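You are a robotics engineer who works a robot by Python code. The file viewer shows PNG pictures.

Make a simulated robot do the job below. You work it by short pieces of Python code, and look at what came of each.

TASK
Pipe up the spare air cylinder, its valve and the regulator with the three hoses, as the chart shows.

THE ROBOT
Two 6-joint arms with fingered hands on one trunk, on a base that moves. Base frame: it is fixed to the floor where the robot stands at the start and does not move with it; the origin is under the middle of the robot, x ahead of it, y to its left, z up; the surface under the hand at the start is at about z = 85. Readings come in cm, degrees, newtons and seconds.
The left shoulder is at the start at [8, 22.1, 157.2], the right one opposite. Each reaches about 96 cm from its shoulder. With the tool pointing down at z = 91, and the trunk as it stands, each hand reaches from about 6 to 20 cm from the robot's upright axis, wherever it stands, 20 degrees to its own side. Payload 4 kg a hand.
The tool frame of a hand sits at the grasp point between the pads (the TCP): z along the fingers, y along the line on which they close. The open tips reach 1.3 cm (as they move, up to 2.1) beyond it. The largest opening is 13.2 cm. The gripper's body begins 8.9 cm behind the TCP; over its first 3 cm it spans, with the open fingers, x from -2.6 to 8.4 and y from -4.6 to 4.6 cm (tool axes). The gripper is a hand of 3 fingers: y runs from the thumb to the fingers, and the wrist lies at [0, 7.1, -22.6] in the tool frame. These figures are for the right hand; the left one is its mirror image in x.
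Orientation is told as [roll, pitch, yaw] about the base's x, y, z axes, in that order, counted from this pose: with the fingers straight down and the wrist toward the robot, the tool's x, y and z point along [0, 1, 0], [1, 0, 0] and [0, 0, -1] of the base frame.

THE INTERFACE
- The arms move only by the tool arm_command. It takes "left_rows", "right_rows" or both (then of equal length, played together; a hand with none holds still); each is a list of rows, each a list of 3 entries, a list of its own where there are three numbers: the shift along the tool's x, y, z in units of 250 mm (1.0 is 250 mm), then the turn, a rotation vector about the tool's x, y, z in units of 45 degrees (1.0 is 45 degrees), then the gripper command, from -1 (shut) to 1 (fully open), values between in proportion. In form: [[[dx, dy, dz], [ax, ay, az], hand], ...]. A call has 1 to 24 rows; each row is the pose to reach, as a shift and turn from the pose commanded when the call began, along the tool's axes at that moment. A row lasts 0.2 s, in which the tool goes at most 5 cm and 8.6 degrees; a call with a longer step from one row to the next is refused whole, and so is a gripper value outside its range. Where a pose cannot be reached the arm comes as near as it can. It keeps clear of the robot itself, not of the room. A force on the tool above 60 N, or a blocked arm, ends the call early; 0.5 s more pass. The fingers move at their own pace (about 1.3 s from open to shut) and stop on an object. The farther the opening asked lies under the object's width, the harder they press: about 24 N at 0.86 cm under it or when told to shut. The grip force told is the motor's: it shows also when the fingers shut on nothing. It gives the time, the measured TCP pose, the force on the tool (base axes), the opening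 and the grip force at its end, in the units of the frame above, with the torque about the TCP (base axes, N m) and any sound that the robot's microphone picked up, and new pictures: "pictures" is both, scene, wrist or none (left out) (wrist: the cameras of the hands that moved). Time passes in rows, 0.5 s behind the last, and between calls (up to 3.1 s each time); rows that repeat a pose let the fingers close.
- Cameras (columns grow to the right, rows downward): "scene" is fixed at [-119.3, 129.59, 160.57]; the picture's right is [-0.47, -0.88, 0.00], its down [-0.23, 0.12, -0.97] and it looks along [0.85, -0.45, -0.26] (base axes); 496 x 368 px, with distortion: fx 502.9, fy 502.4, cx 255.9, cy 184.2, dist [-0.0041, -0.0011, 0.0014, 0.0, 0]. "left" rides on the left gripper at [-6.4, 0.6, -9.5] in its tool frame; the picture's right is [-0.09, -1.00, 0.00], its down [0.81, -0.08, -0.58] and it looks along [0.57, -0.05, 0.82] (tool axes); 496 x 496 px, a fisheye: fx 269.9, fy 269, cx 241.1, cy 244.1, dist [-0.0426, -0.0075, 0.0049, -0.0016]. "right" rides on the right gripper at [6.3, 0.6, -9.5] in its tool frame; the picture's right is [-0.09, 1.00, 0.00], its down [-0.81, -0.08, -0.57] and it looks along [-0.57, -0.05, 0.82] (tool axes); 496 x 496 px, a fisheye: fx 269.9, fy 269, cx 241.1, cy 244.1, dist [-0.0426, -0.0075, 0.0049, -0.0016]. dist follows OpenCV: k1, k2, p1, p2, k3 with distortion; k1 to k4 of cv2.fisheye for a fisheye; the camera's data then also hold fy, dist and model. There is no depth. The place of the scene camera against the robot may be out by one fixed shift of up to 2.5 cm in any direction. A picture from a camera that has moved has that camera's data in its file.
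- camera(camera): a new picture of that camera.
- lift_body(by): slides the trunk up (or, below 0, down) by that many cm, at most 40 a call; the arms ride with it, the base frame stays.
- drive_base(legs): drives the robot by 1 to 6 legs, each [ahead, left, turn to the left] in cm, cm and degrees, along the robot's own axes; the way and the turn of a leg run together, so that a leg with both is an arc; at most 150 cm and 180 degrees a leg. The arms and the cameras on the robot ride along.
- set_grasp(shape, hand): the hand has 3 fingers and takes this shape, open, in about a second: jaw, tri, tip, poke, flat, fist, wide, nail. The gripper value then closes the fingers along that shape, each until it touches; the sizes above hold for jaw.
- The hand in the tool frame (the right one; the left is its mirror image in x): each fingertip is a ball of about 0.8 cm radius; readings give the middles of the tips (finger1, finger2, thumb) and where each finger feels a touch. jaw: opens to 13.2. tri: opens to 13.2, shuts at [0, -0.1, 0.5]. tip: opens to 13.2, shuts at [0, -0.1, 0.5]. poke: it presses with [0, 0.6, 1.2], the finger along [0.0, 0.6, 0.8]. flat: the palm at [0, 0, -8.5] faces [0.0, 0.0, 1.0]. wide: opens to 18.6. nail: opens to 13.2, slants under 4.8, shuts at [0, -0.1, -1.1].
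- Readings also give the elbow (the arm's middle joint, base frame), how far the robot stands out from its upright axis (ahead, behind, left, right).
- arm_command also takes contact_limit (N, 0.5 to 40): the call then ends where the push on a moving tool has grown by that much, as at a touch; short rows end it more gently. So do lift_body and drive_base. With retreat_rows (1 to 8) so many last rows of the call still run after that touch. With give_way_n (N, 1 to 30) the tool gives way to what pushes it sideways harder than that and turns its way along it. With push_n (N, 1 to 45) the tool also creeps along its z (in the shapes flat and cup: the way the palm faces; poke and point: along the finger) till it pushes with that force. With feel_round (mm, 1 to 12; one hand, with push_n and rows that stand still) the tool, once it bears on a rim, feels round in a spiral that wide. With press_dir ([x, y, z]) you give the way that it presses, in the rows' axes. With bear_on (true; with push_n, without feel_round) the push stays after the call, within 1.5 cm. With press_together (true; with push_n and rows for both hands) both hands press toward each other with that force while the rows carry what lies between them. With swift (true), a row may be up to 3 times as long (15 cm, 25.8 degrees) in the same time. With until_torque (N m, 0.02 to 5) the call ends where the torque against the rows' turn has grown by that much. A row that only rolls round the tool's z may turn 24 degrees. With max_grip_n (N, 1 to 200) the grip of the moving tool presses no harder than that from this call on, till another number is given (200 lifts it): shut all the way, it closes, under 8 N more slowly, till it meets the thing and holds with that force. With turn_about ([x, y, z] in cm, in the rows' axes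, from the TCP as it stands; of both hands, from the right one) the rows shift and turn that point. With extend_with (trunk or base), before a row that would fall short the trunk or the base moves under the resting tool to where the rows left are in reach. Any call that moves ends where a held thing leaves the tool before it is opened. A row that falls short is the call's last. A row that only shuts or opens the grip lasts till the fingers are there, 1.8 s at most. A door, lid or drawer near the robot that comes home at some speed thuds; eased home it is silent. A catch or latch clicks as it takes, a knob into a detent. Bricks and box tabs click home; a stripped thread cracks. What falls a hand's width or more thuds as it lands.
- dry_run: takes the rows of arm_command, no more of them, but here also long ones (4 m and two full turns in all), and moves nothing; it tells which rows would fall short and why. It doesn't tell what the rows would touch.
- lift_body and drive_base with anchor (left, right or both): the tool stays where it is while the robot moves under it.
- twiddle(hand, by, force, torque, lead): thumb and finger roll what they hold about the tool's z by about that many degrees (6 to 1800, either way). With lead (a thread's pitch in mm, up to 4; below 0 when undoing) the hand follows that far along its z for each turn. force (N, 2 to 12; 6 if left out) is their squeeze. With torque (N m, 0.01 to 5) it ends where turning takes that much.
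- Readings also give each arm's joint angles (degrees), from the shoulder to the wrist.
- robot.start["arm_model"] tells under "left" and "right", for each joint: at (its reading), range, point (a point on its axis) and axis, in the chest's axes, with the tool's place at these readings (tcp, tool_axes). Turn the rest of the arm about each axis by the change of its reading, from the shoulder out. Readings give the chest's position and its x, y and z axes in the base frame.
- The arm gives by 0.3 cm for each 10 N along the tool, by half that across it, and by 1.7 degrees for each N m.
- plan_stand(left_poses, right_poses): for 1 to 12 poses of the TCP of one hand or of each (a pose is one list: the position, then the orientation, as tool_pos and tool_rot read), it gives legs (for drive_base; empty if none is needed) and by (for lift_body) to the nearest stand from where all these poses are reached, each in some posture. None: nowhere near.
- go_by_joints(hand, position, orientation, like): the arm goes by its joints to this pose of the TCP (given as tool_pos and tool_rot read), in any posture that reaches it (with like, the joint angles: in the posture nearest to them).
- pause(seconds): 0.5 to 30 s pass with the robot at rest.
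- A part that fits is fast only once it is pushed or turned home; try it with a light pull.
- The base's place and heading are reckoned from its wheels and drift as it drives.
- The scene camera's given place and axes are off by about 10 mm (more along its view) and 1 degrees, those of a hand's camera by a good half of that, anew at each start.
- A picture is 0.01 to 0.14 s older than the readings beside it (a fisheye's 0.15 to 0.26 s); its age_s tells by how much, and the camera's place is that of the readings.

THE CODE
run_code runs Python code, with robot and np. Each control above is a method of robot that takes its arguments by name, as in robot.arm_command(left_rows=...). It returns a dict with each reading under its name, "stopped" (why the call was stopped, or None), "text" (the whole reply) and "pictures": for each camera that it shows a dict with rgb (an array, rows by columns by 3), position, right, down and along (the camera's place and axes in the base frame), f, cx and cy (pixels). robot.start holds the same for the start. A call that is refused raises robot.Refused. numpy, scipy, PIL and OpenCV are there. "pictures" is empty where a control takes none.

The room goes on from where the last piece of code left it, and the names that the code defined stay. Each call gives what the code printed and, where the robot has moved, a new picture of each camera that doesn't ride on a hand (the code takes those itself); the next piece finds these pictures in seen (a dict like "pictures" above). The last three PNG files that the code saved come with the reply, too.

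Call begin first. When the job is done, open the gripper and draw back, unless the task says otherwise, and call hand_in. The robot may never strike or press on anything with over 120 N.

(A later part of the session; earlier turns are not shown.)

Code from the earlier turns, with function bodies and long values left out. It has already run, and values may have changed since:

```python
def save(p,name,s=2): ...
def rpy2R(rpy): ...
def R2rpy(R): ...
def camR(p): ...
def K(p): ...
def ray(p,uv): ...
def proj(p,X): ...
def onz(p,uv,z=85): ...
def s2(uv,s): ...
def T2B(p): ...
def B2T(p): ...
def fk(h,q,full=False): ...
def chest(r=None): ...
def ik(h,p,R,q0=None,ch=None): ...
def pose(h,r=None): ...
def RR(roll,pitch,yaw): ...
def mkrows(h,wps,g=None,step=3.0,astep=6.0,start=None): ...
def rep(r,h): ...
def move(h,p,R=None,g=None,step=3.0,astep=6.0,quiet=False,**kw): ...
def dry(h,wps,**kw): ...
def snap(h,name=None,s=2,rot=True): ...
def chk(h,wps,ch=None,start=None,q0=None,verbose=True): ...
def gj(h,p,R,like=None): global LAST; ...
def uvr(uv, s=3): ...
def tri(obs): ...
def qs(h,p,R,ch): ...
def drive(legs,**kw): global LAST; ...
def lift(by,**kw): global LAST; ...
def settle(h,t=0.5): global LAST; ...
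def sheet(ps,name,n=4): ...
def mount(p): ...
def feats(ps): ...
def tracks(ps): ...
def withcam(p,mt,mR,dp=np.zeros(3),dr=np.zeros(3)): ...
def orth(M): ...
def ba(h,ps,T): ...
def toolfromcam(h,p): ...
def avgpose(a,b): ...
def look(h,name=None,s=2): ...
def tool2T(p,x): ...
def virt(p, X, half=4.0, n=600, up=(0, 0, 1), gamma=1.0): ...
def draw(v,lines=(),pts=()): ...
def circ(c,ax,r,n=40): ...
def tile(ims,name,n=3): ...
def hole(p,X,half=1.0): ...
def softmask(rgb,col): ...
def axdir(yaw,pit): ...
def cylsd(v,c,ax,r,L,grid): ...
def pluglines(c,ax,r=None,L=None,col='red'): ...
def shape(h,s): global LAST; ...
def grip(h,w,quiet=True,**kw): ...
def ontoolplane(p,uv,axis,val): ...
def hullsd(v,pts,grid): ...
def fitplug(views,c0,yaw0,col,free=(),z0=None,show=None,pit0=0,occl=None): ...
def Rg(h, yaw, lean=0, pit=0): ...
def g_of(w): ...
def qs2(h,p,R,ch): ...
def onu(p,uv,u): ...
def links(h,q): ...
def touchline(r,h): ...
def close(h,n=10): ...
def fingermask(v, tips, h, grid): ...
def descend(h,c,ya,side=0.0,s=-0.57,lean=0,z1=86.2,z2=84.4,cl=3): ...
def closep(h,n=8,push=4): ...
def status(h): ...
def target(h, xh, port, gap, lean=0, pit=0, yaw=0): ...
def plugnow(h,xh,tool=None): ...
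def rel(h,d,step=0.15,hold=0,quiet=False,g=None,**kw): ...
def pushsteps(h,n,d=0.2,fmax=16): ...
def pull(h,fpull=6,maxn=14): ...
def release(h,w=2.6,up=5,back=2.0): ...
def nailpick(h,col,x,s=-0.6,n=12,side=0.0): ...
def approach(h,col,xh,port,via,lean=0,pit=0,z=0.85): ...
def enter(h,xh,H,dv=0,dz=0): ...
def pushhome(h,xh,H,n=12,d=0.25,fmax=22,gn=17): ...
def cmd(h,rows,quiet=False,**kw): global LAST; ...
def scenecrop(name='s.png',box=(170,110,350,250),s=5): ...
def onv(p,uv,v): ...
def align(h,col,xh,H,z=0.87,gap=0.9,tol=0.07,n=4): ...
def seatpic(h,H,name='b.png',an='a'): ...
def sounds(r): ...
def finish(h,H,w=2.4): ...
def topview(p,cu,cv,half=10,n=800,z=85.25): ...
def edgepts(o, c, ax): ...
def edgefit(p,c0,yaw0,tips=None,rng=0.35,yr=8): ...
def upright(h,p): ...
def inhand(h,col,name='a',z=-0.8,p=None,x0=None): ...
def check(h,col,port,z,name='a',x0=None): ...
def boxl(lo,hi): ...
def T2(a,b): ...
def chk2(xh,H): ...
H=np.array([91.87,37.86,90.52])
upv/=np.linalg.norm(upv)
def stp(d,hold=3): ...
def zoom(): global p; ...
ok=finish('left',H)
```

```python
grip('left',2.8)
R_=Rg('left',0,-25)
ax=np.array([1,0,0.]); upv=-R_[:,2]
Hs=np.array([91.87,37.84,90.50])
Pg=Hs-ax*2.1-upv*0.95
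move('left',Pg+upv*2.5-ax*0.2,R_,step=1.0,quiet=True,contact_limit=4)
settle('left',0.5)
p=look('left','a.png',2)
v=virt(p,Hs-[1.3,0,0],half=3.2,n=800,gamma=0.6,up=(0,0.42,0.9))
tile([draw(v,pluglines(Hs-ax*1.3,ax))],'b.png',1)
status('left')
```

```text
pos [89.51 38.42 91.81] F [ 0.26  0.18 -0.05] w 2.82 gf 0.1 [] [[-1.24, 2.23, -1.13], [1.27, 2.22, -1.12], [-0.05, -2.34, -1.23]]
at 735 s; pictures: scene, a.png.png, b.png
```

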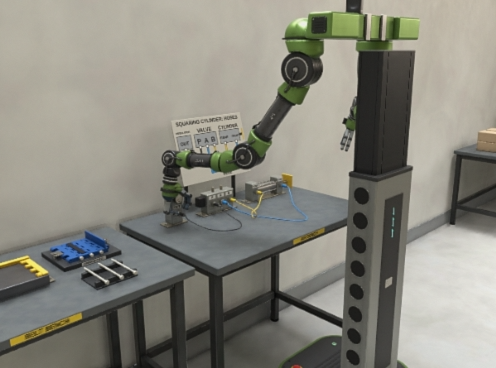

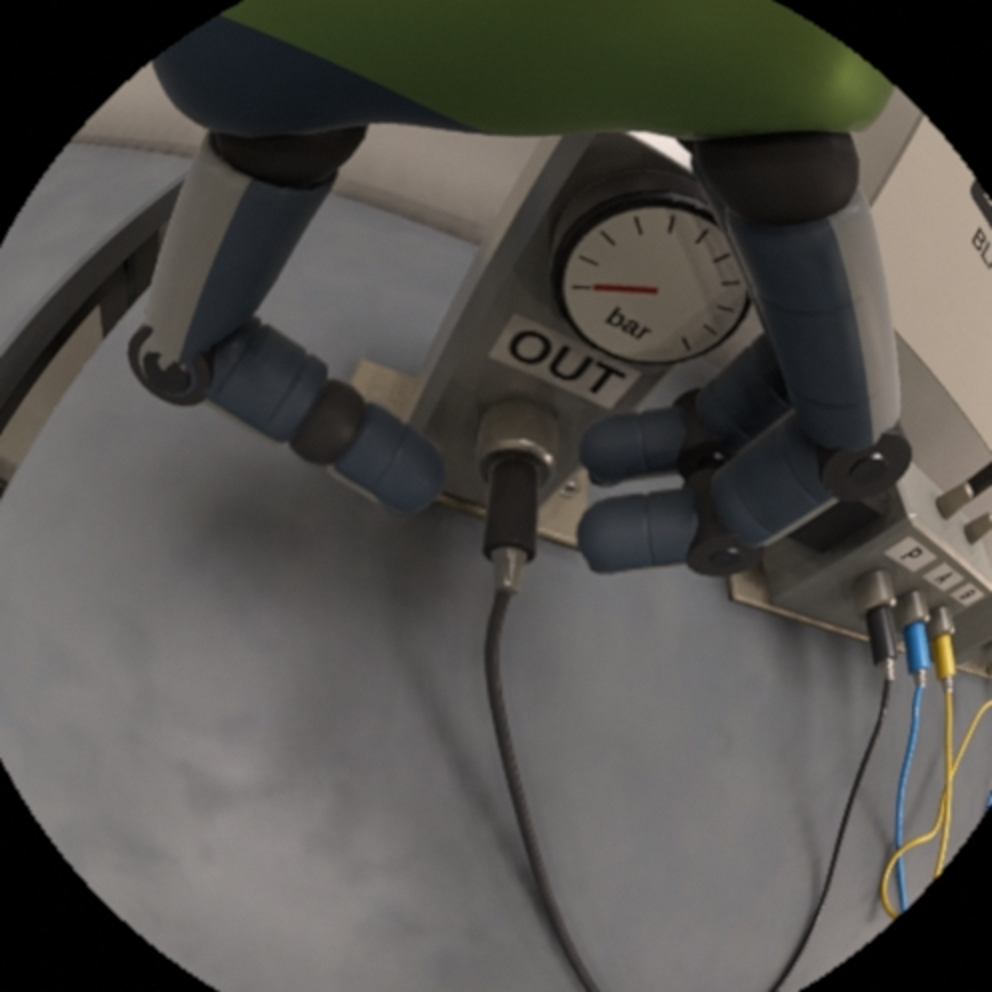

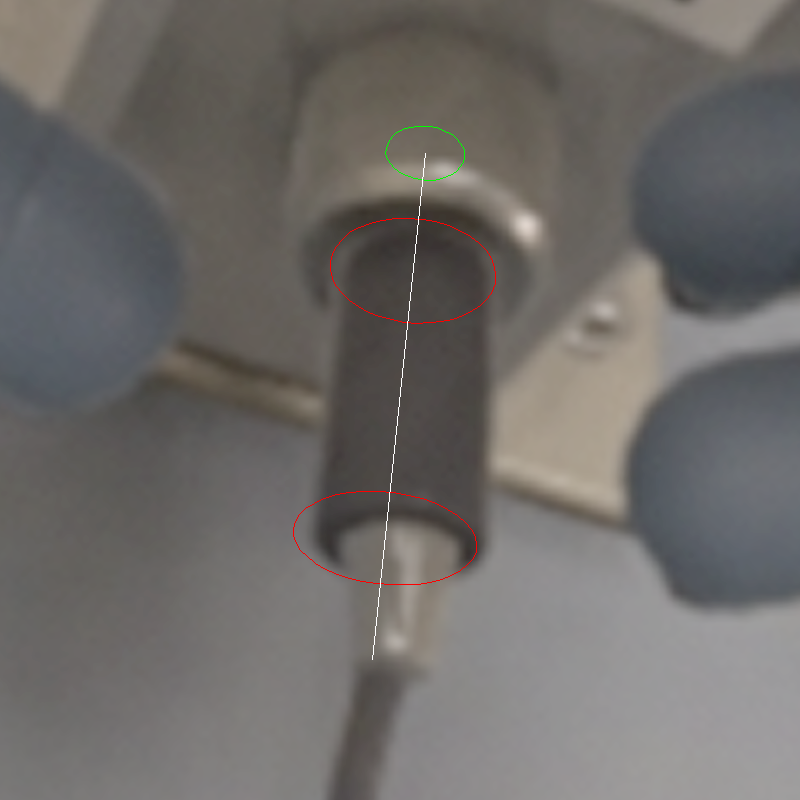

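```python
lv=np.cross(upv,ax)
Pg2=Pg-lv*0.1+ax*0.05
move('left',Pg2,R_,step=0.5,quiet=True,contact_limit=3)
status('left')
grip('left',None,max_grip_n=8)
settle('left',0.6)
grip('left',None,max_grip_n=14)
settle('left',0.6)
status('left')
p=look('left','a.png',2)
```

```text
pos [89.82 37.35 89.65] F [-0.2   0.69  1.5 ] w 2.82 gf 0.0 [] [[-1.24, 2.23, -1.13], [1.27, 2.22, -1.12], [-0.05, -2.34, -1.23]]
pos [89.83 37.36 89.65] F [-1.23  0.95 -0.31] w 0.74 gf 14.1 ['left_touch: [[-1.05, 0.23, -0.95], [1.21, 0.52, -1.02], [-0.02, -0.89, -1.11]]'] [[-1.26, 0.98, -1.15], [1.23, 1.09, -1.1], [0.05, -1.46, -1.19]]
at 740 s; pictures: scene, a.png.png
```

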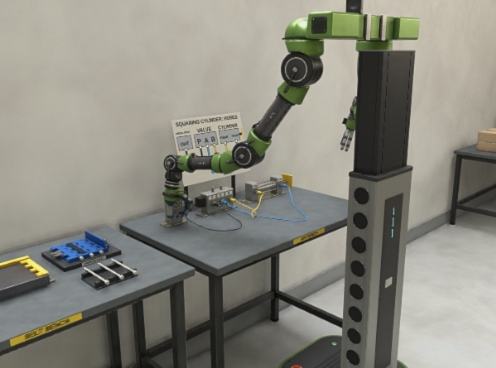

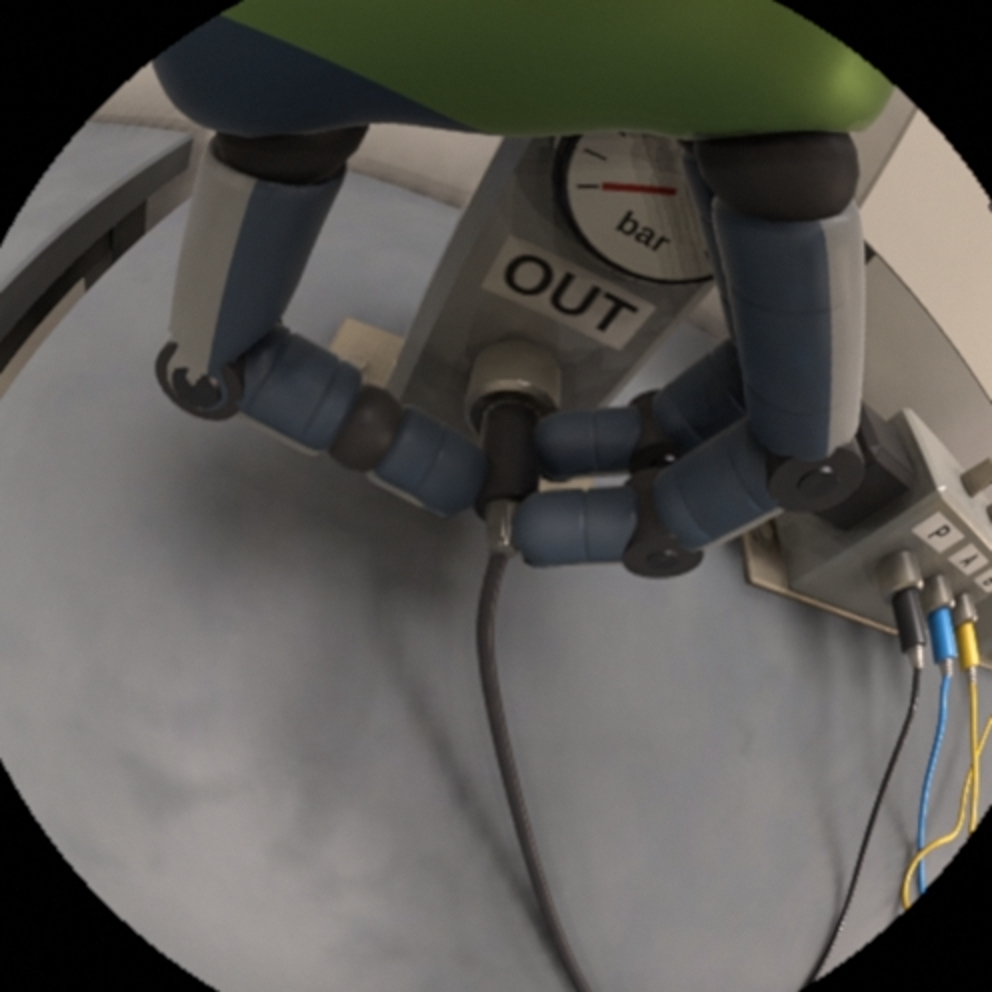

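```python
ok=finish('left',Hs); print(ok)
p=look('left','a.png',2)
```

```text
0 [89.81 37.34 89.67] F [0.86 1.56 0.  ] []
1 [89.79 37.35 89.69] F [3.43 0.99 0.11] []
2 [89.77 37.35 89.68] F [5.95 0.82 0.08] []
3 [89.87 37.33 89.92] F [7.85 0.74 0.24] []
moved -0.035216683239340796
pos [89.72 37.39 89.68] F [-0.03 -0.14 -0.36] w 2.51 gf 0.0 [] [[-1.21, 1.96, -1.11], [1.26, 1.97, -1.12], [0.02, -2.26, -1.17]]
True
at 749 s; pictures: scene, a.png.png
```

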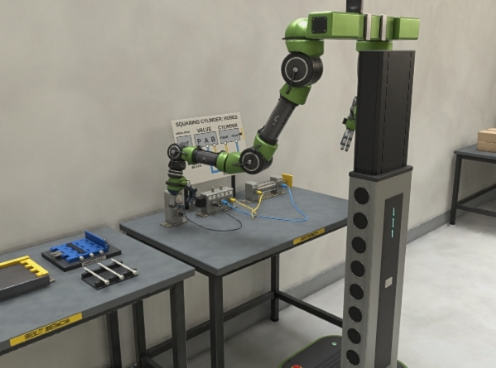

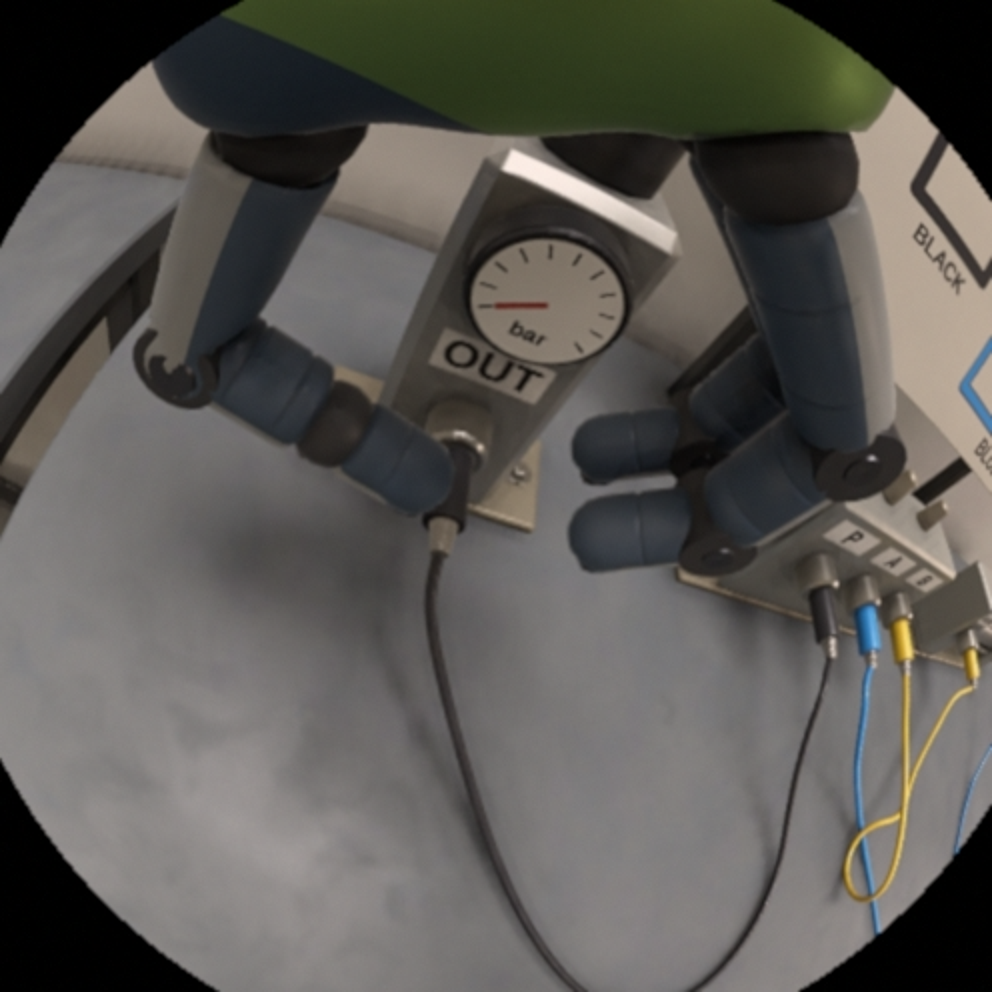

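```python
print(chk('left',[([84,34,99],Rg('left',0,-10)),([88,23,99],Rg('left',-50,0))]))
move('left',[84,34,99],Rg('left',0,-10),quiet=True)
grip('left',4.6)
move('left',[88,23,99],Rg('left',-50,0),quiet=True,contact_limit=5)
settle('left',0.5)
p=look('left','a.png',2)
v=virt(p,np.array([91.3,13.5,90.5]),half=8,n=900,gamma=0.7)
tile([draw(v)],'b.png',1)
```

```text
-> [84. 34. 99.] q [  10.   14.    0.   92.  -30.  -99. -107.] err 0.00 worst 0.00 maxjump 10
 -> [88. 23. 99.] q [  -5.   11.    0.   95.  -28.  -77. -135.] err 0.00 worst 0.00 maxjump 10
(array([  -5.36,   11.08,    0.  ,   94.6 ,  -27.88,  -76.85, -135.32]), np.float64(4.10852771000227e-12))
at 757 s; pictures: scene, a.png.png, b.png
```

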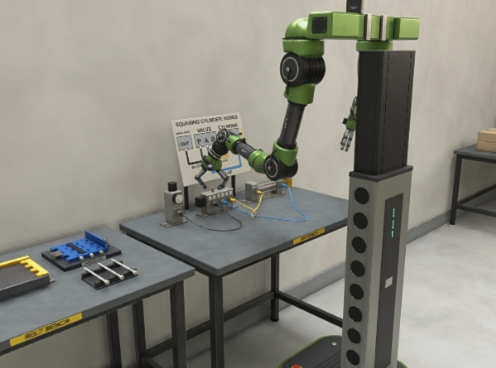

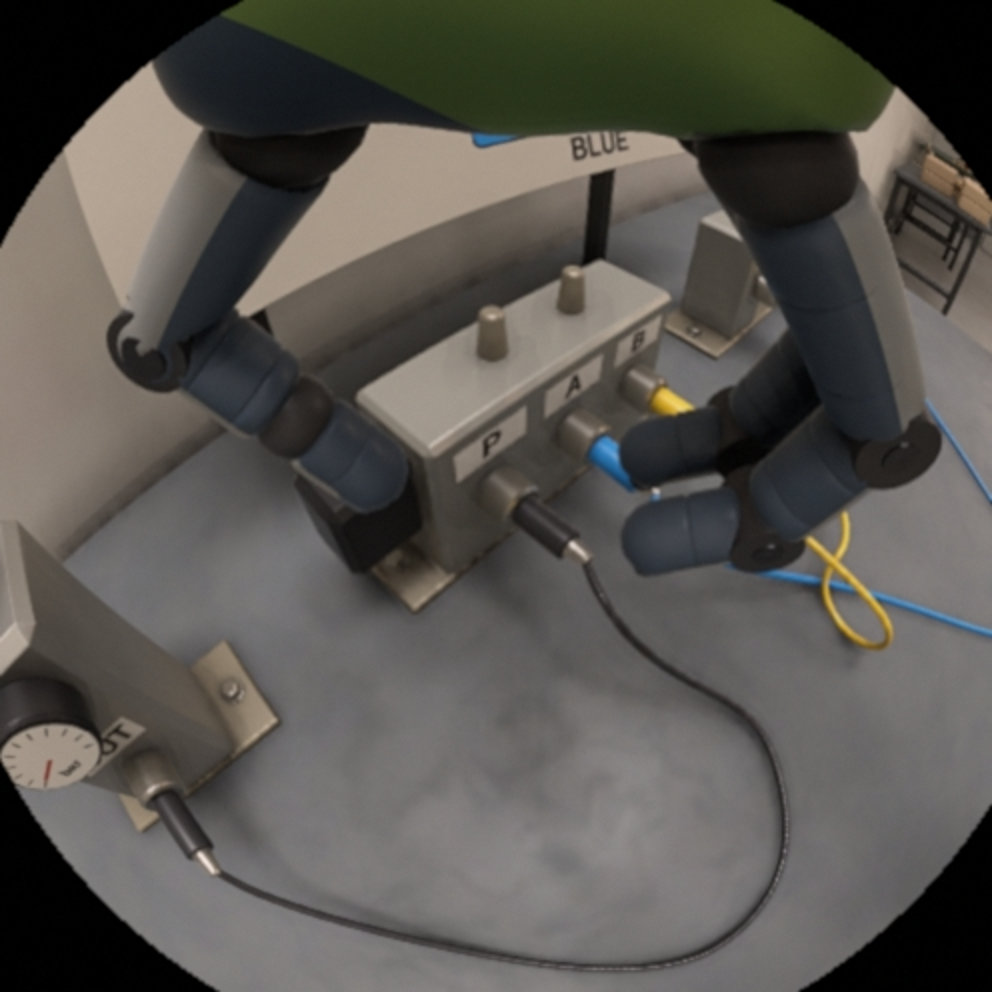

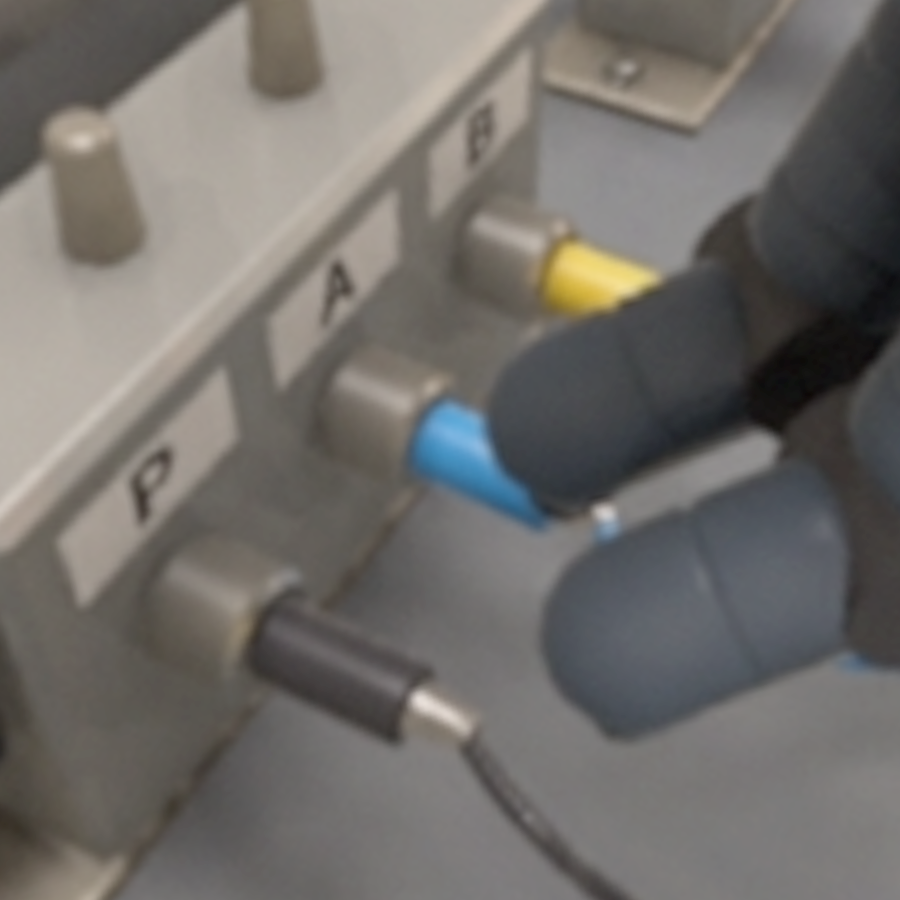

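```python
print(chk('left',[([80,28,104],Rg('left',-30,0,5)),([72,36,112],Rg('left',-30,0,20))]))
print(chk('right',[([80,-40,104],Rg('right',45,0,10)),([87,-35,100],Rg('right',55,0,0))]))
```

```text
-> [ 80.  28. 104.] q [   0.    1.    0.  115.  -31.  -90. -126.] err 0.00 worst 0.00 maxjump 7
 -> [ 72.  36. 112.] q [  25.  -10.    0.  139.   -9.  -86. -141.] err 0.00 worst 0.00 maxjump 10
(array([  25.13,   -9.53,    0.  ,  138.86,   -8.68,  -86.22, -140.66]), np.float64(2.0006554760760893e-11))
 -> [ 80. -40. 104.] q [  25.    3.    0.  113.   -6.  -75. -157.] err 0.00 worst 0.00 maxjump 9
 -> [ 87. -35. 100.] q [  12.   10.    0.   97.  -15.  -71. -157.] err 0.00 worst 0.00 maxjump 9
(array([  12.21,   10.45,    0.  ,   97.31,  -15.46,  -70.71, -156.99]), np.float64(6.821985314669031e-11))
at 757 s; pictures: none, as the robot has not moved
```

```python
move('left',[80,28,104],Rg('left',-30,0,5),quiet=True)
move('left',[77,32,110],Rg('left',-20,0,20),quiet=True)
grip('left',13.2)
move('right',[80,-40,104],Rg('right',45,0,10),quiet=True)
move('right',[86,-32,101],Rg('right',55,0,0),quiet=True,contact_limit=5)
settle('right',0.5)
p=look('right','a.png',2)
v1=virt(p,np.array([91.0,-27,90.5]),half=3.5,n=600,gamma=0.7)
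v2=virt(p,np.array([91.0,-9,90.5]),half=3.5,n=600,gamma=0.7)
tile([draw(v1),draw(v2)],'b.png',2)
pl=look('left','c.png',2)
```

```text
at 768 s; pictures: scene, a.png.png, b.png, c.png.png
```

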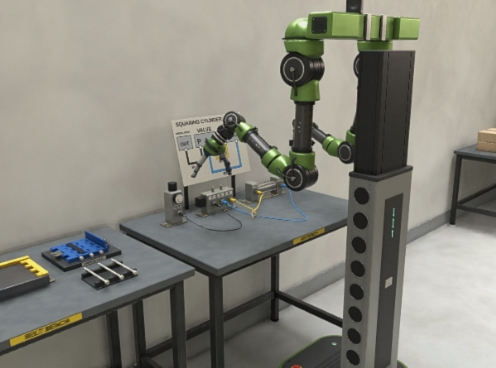

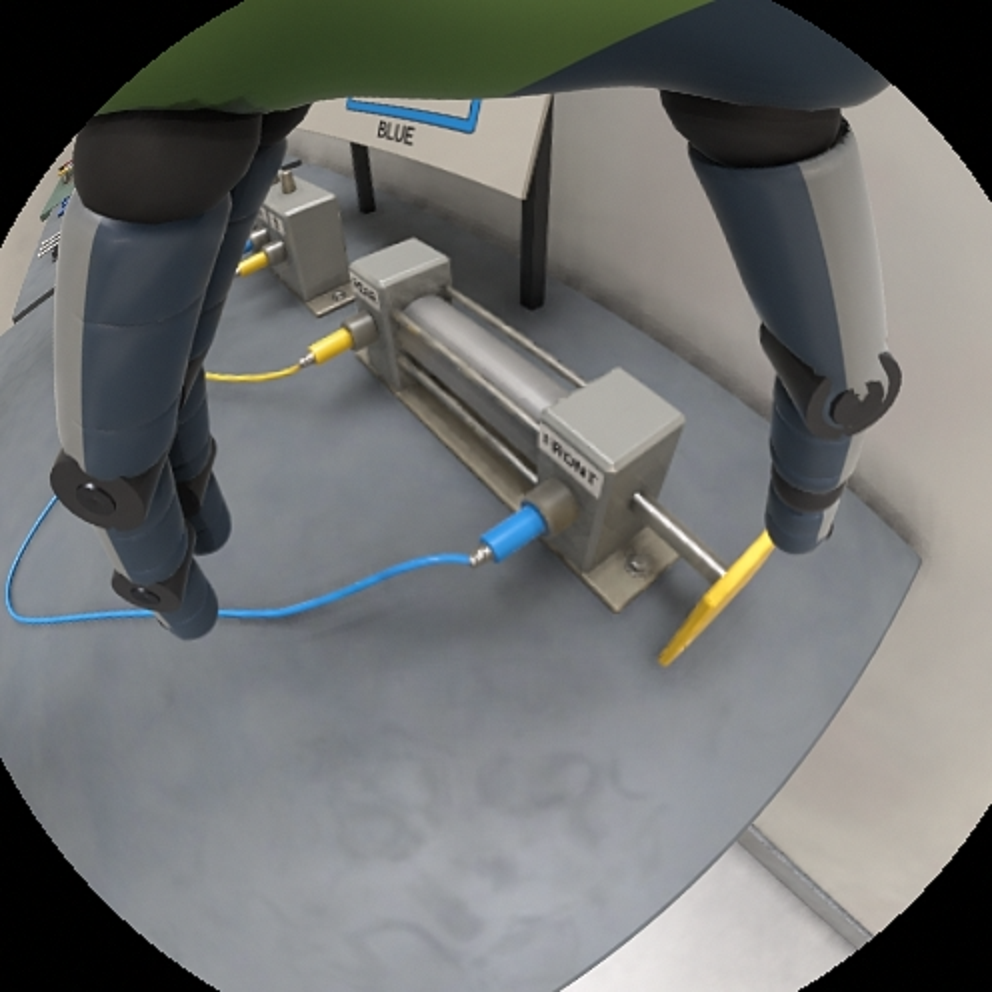

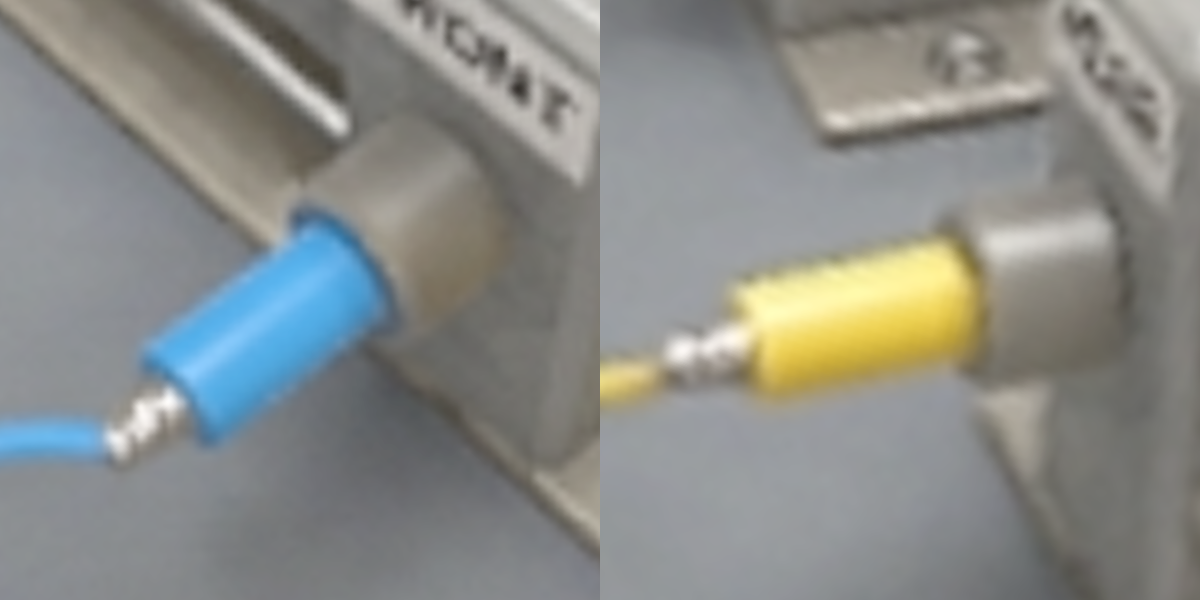

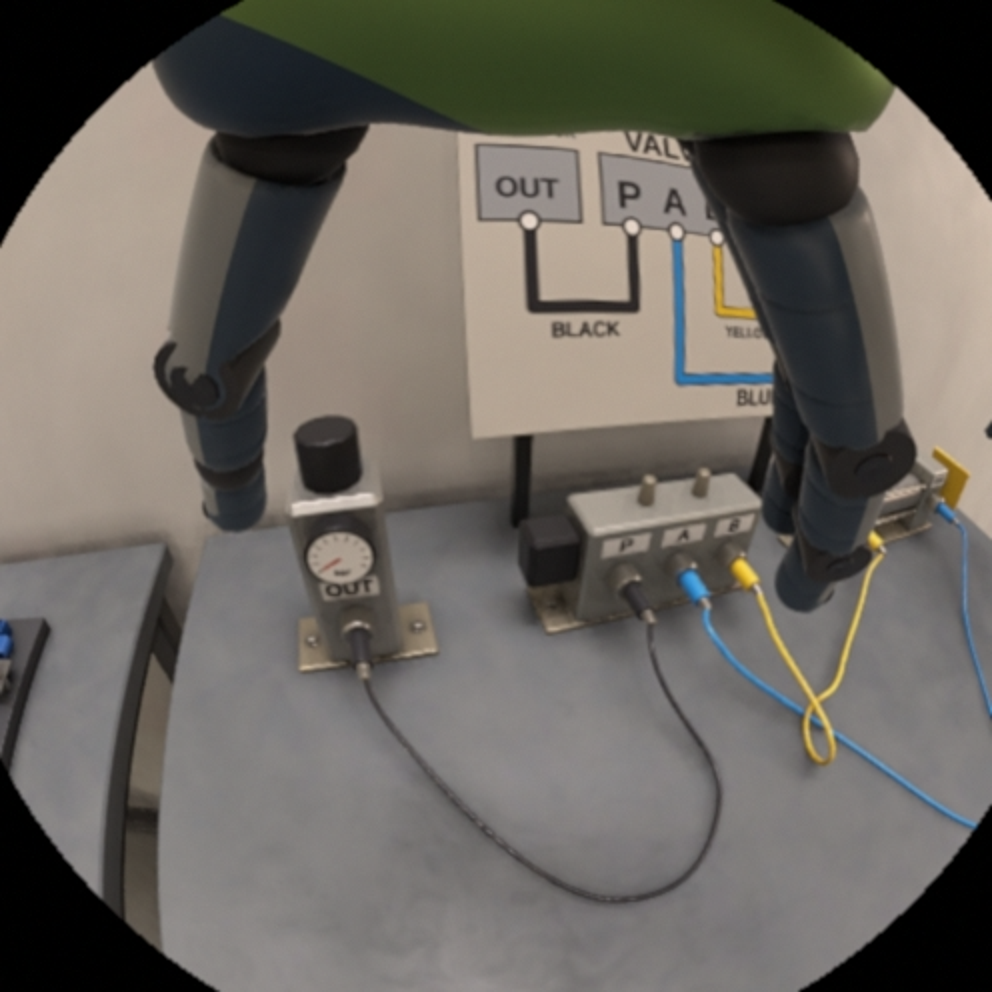

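```python
print(chk('right',[([82,-36,108],Rg('right',45,0,10)),([78,-32,112],Rg('right',25,0,22))]))
move('right',[82,-36,108],Rg('right',45,0,10),quiet=True)
move('right',[78,-32,112],Rg('right',25,0,22),quiet=True)
drive([[-15,0,0]])
settle('right',1.0)
pr=look('right','a.png',2)
pl=look('left','c.png',2)
scenecrop(box=(160,105,330,250),s=5)
status('left'); status('right')
```

```text
-> [ 82. -36. 108.] q [  19.    5.    0.  117.  -10.  -83. -152.] err 0.00 worst 0.00 maxjump 8
 -> [ 78. -32. 112.] q [  14.   -4.    0.  133.  -19.  -88. -128.] err 0.00 worst 0.00 maxjump 8
(array([  14.35,   -3.7 ,    0.  ,  132.8 ,  -18.5 ,  -87.68, -127.53]), np.float64(1.1809453061838973e-10))
base [14.93  1.28] 0.0 chest [ 15.3    0.77 151.87]
left t 772.9 pos [ 62.29  32.15 110.  ] rpy [  19.8    0.3 -110.2] F [ 0.13 -0.25  0.3 ] w 13.17 gf 0.0 q [9.8, -6.0, 0.0, 132.0, -25.4, -88.7, -120.9] stopped None
right t 772.9 pos [ 63.06 -32.12 112.05] rpy [-21.8  -0.1 114.7] F [-0.3  -0.64 -0.1 ] w 13.19 gf 0.1 q [15.3, -3.6, 0.0, 133.1, -17.8, -87.9, -128.1] stopped None
pos [ 62.07  32.17 110.05] F [-0.23  0.25  0.07] w 13.17 gf 0.1 [] [[-1.17, 7.44, 0.57], [1.16, 7.39, 0.48], [-0.03, -7.53, 0.5]]
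pos [ 62.93 -32.2  112.11] F [0.09 0.15 0.22] w 13.19 gf 0.0 [] [[1.24, 7.4, 0.56], [-1.22, 7.48, 0.42], [0.01, -7.58, 0.41]]
at 774 s; pictures: scene, a.png.png, c.png.png, s.png
```

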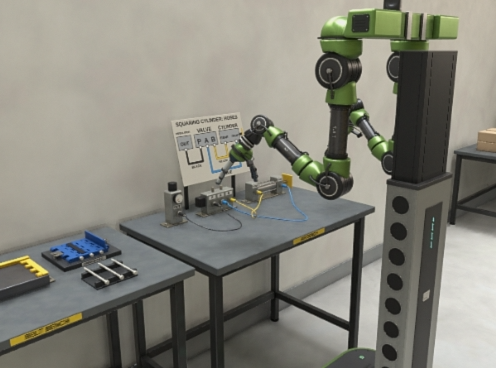

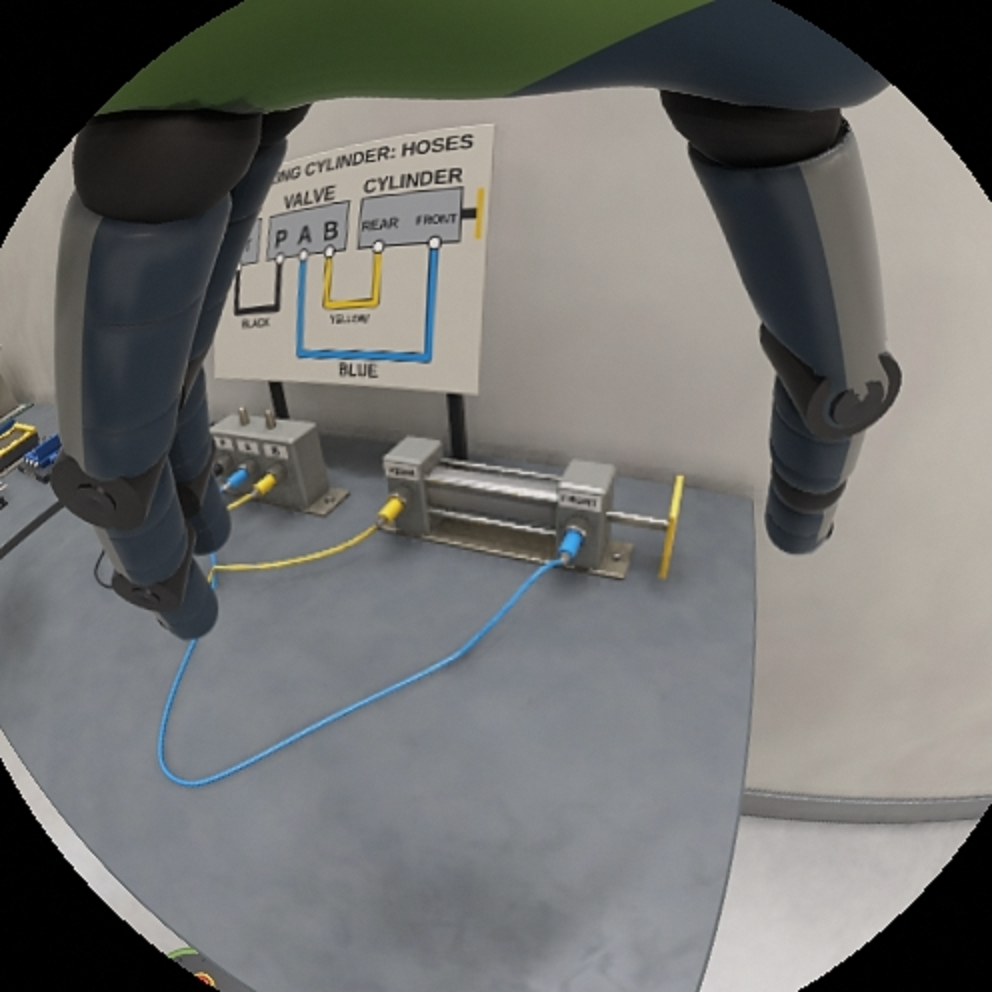

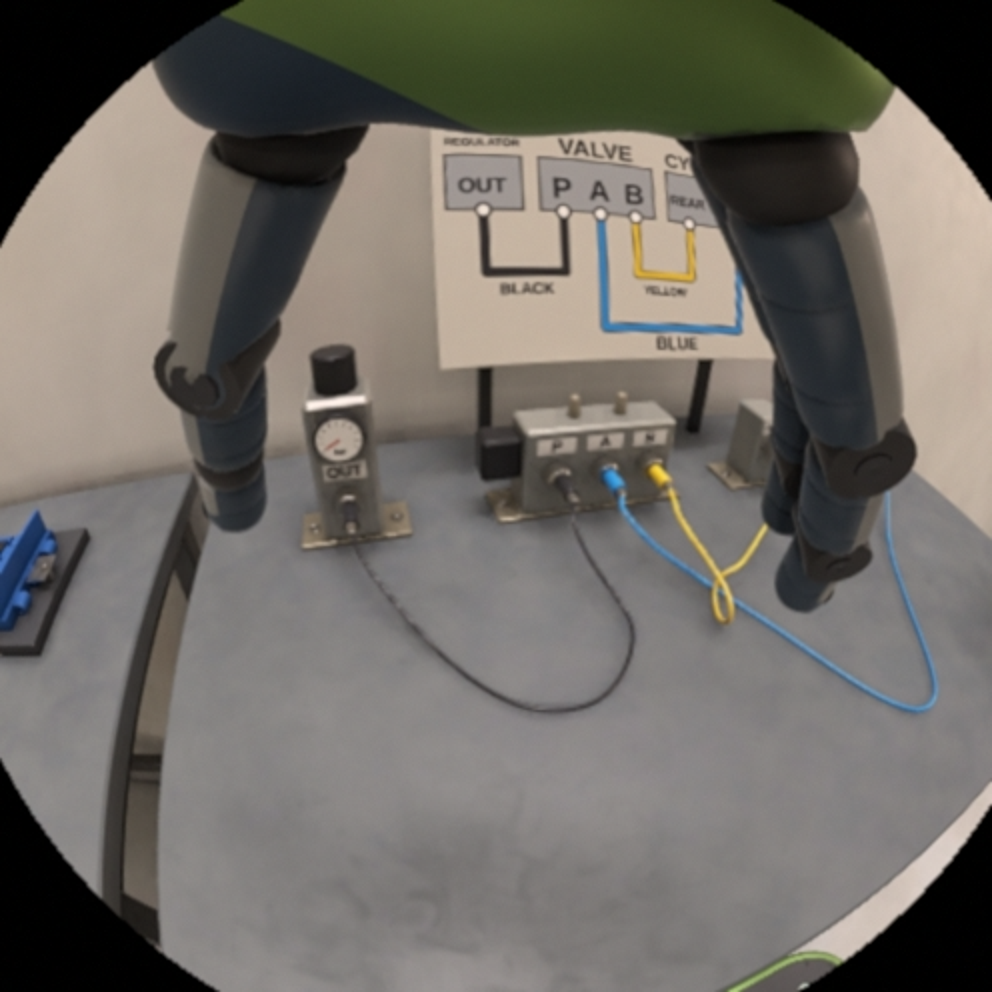

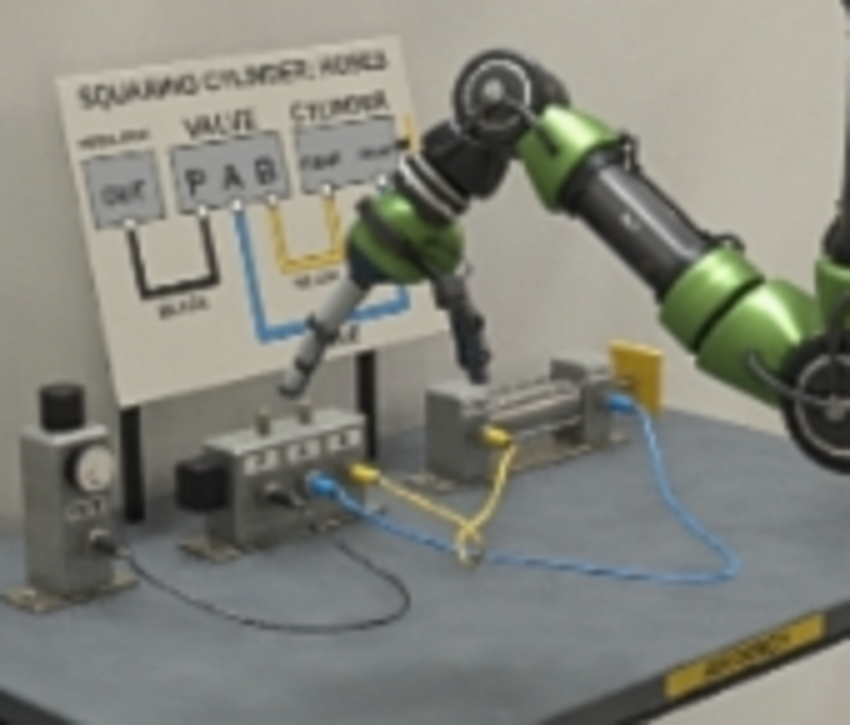

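Request:
hand_in()

```text
Handed in.
```

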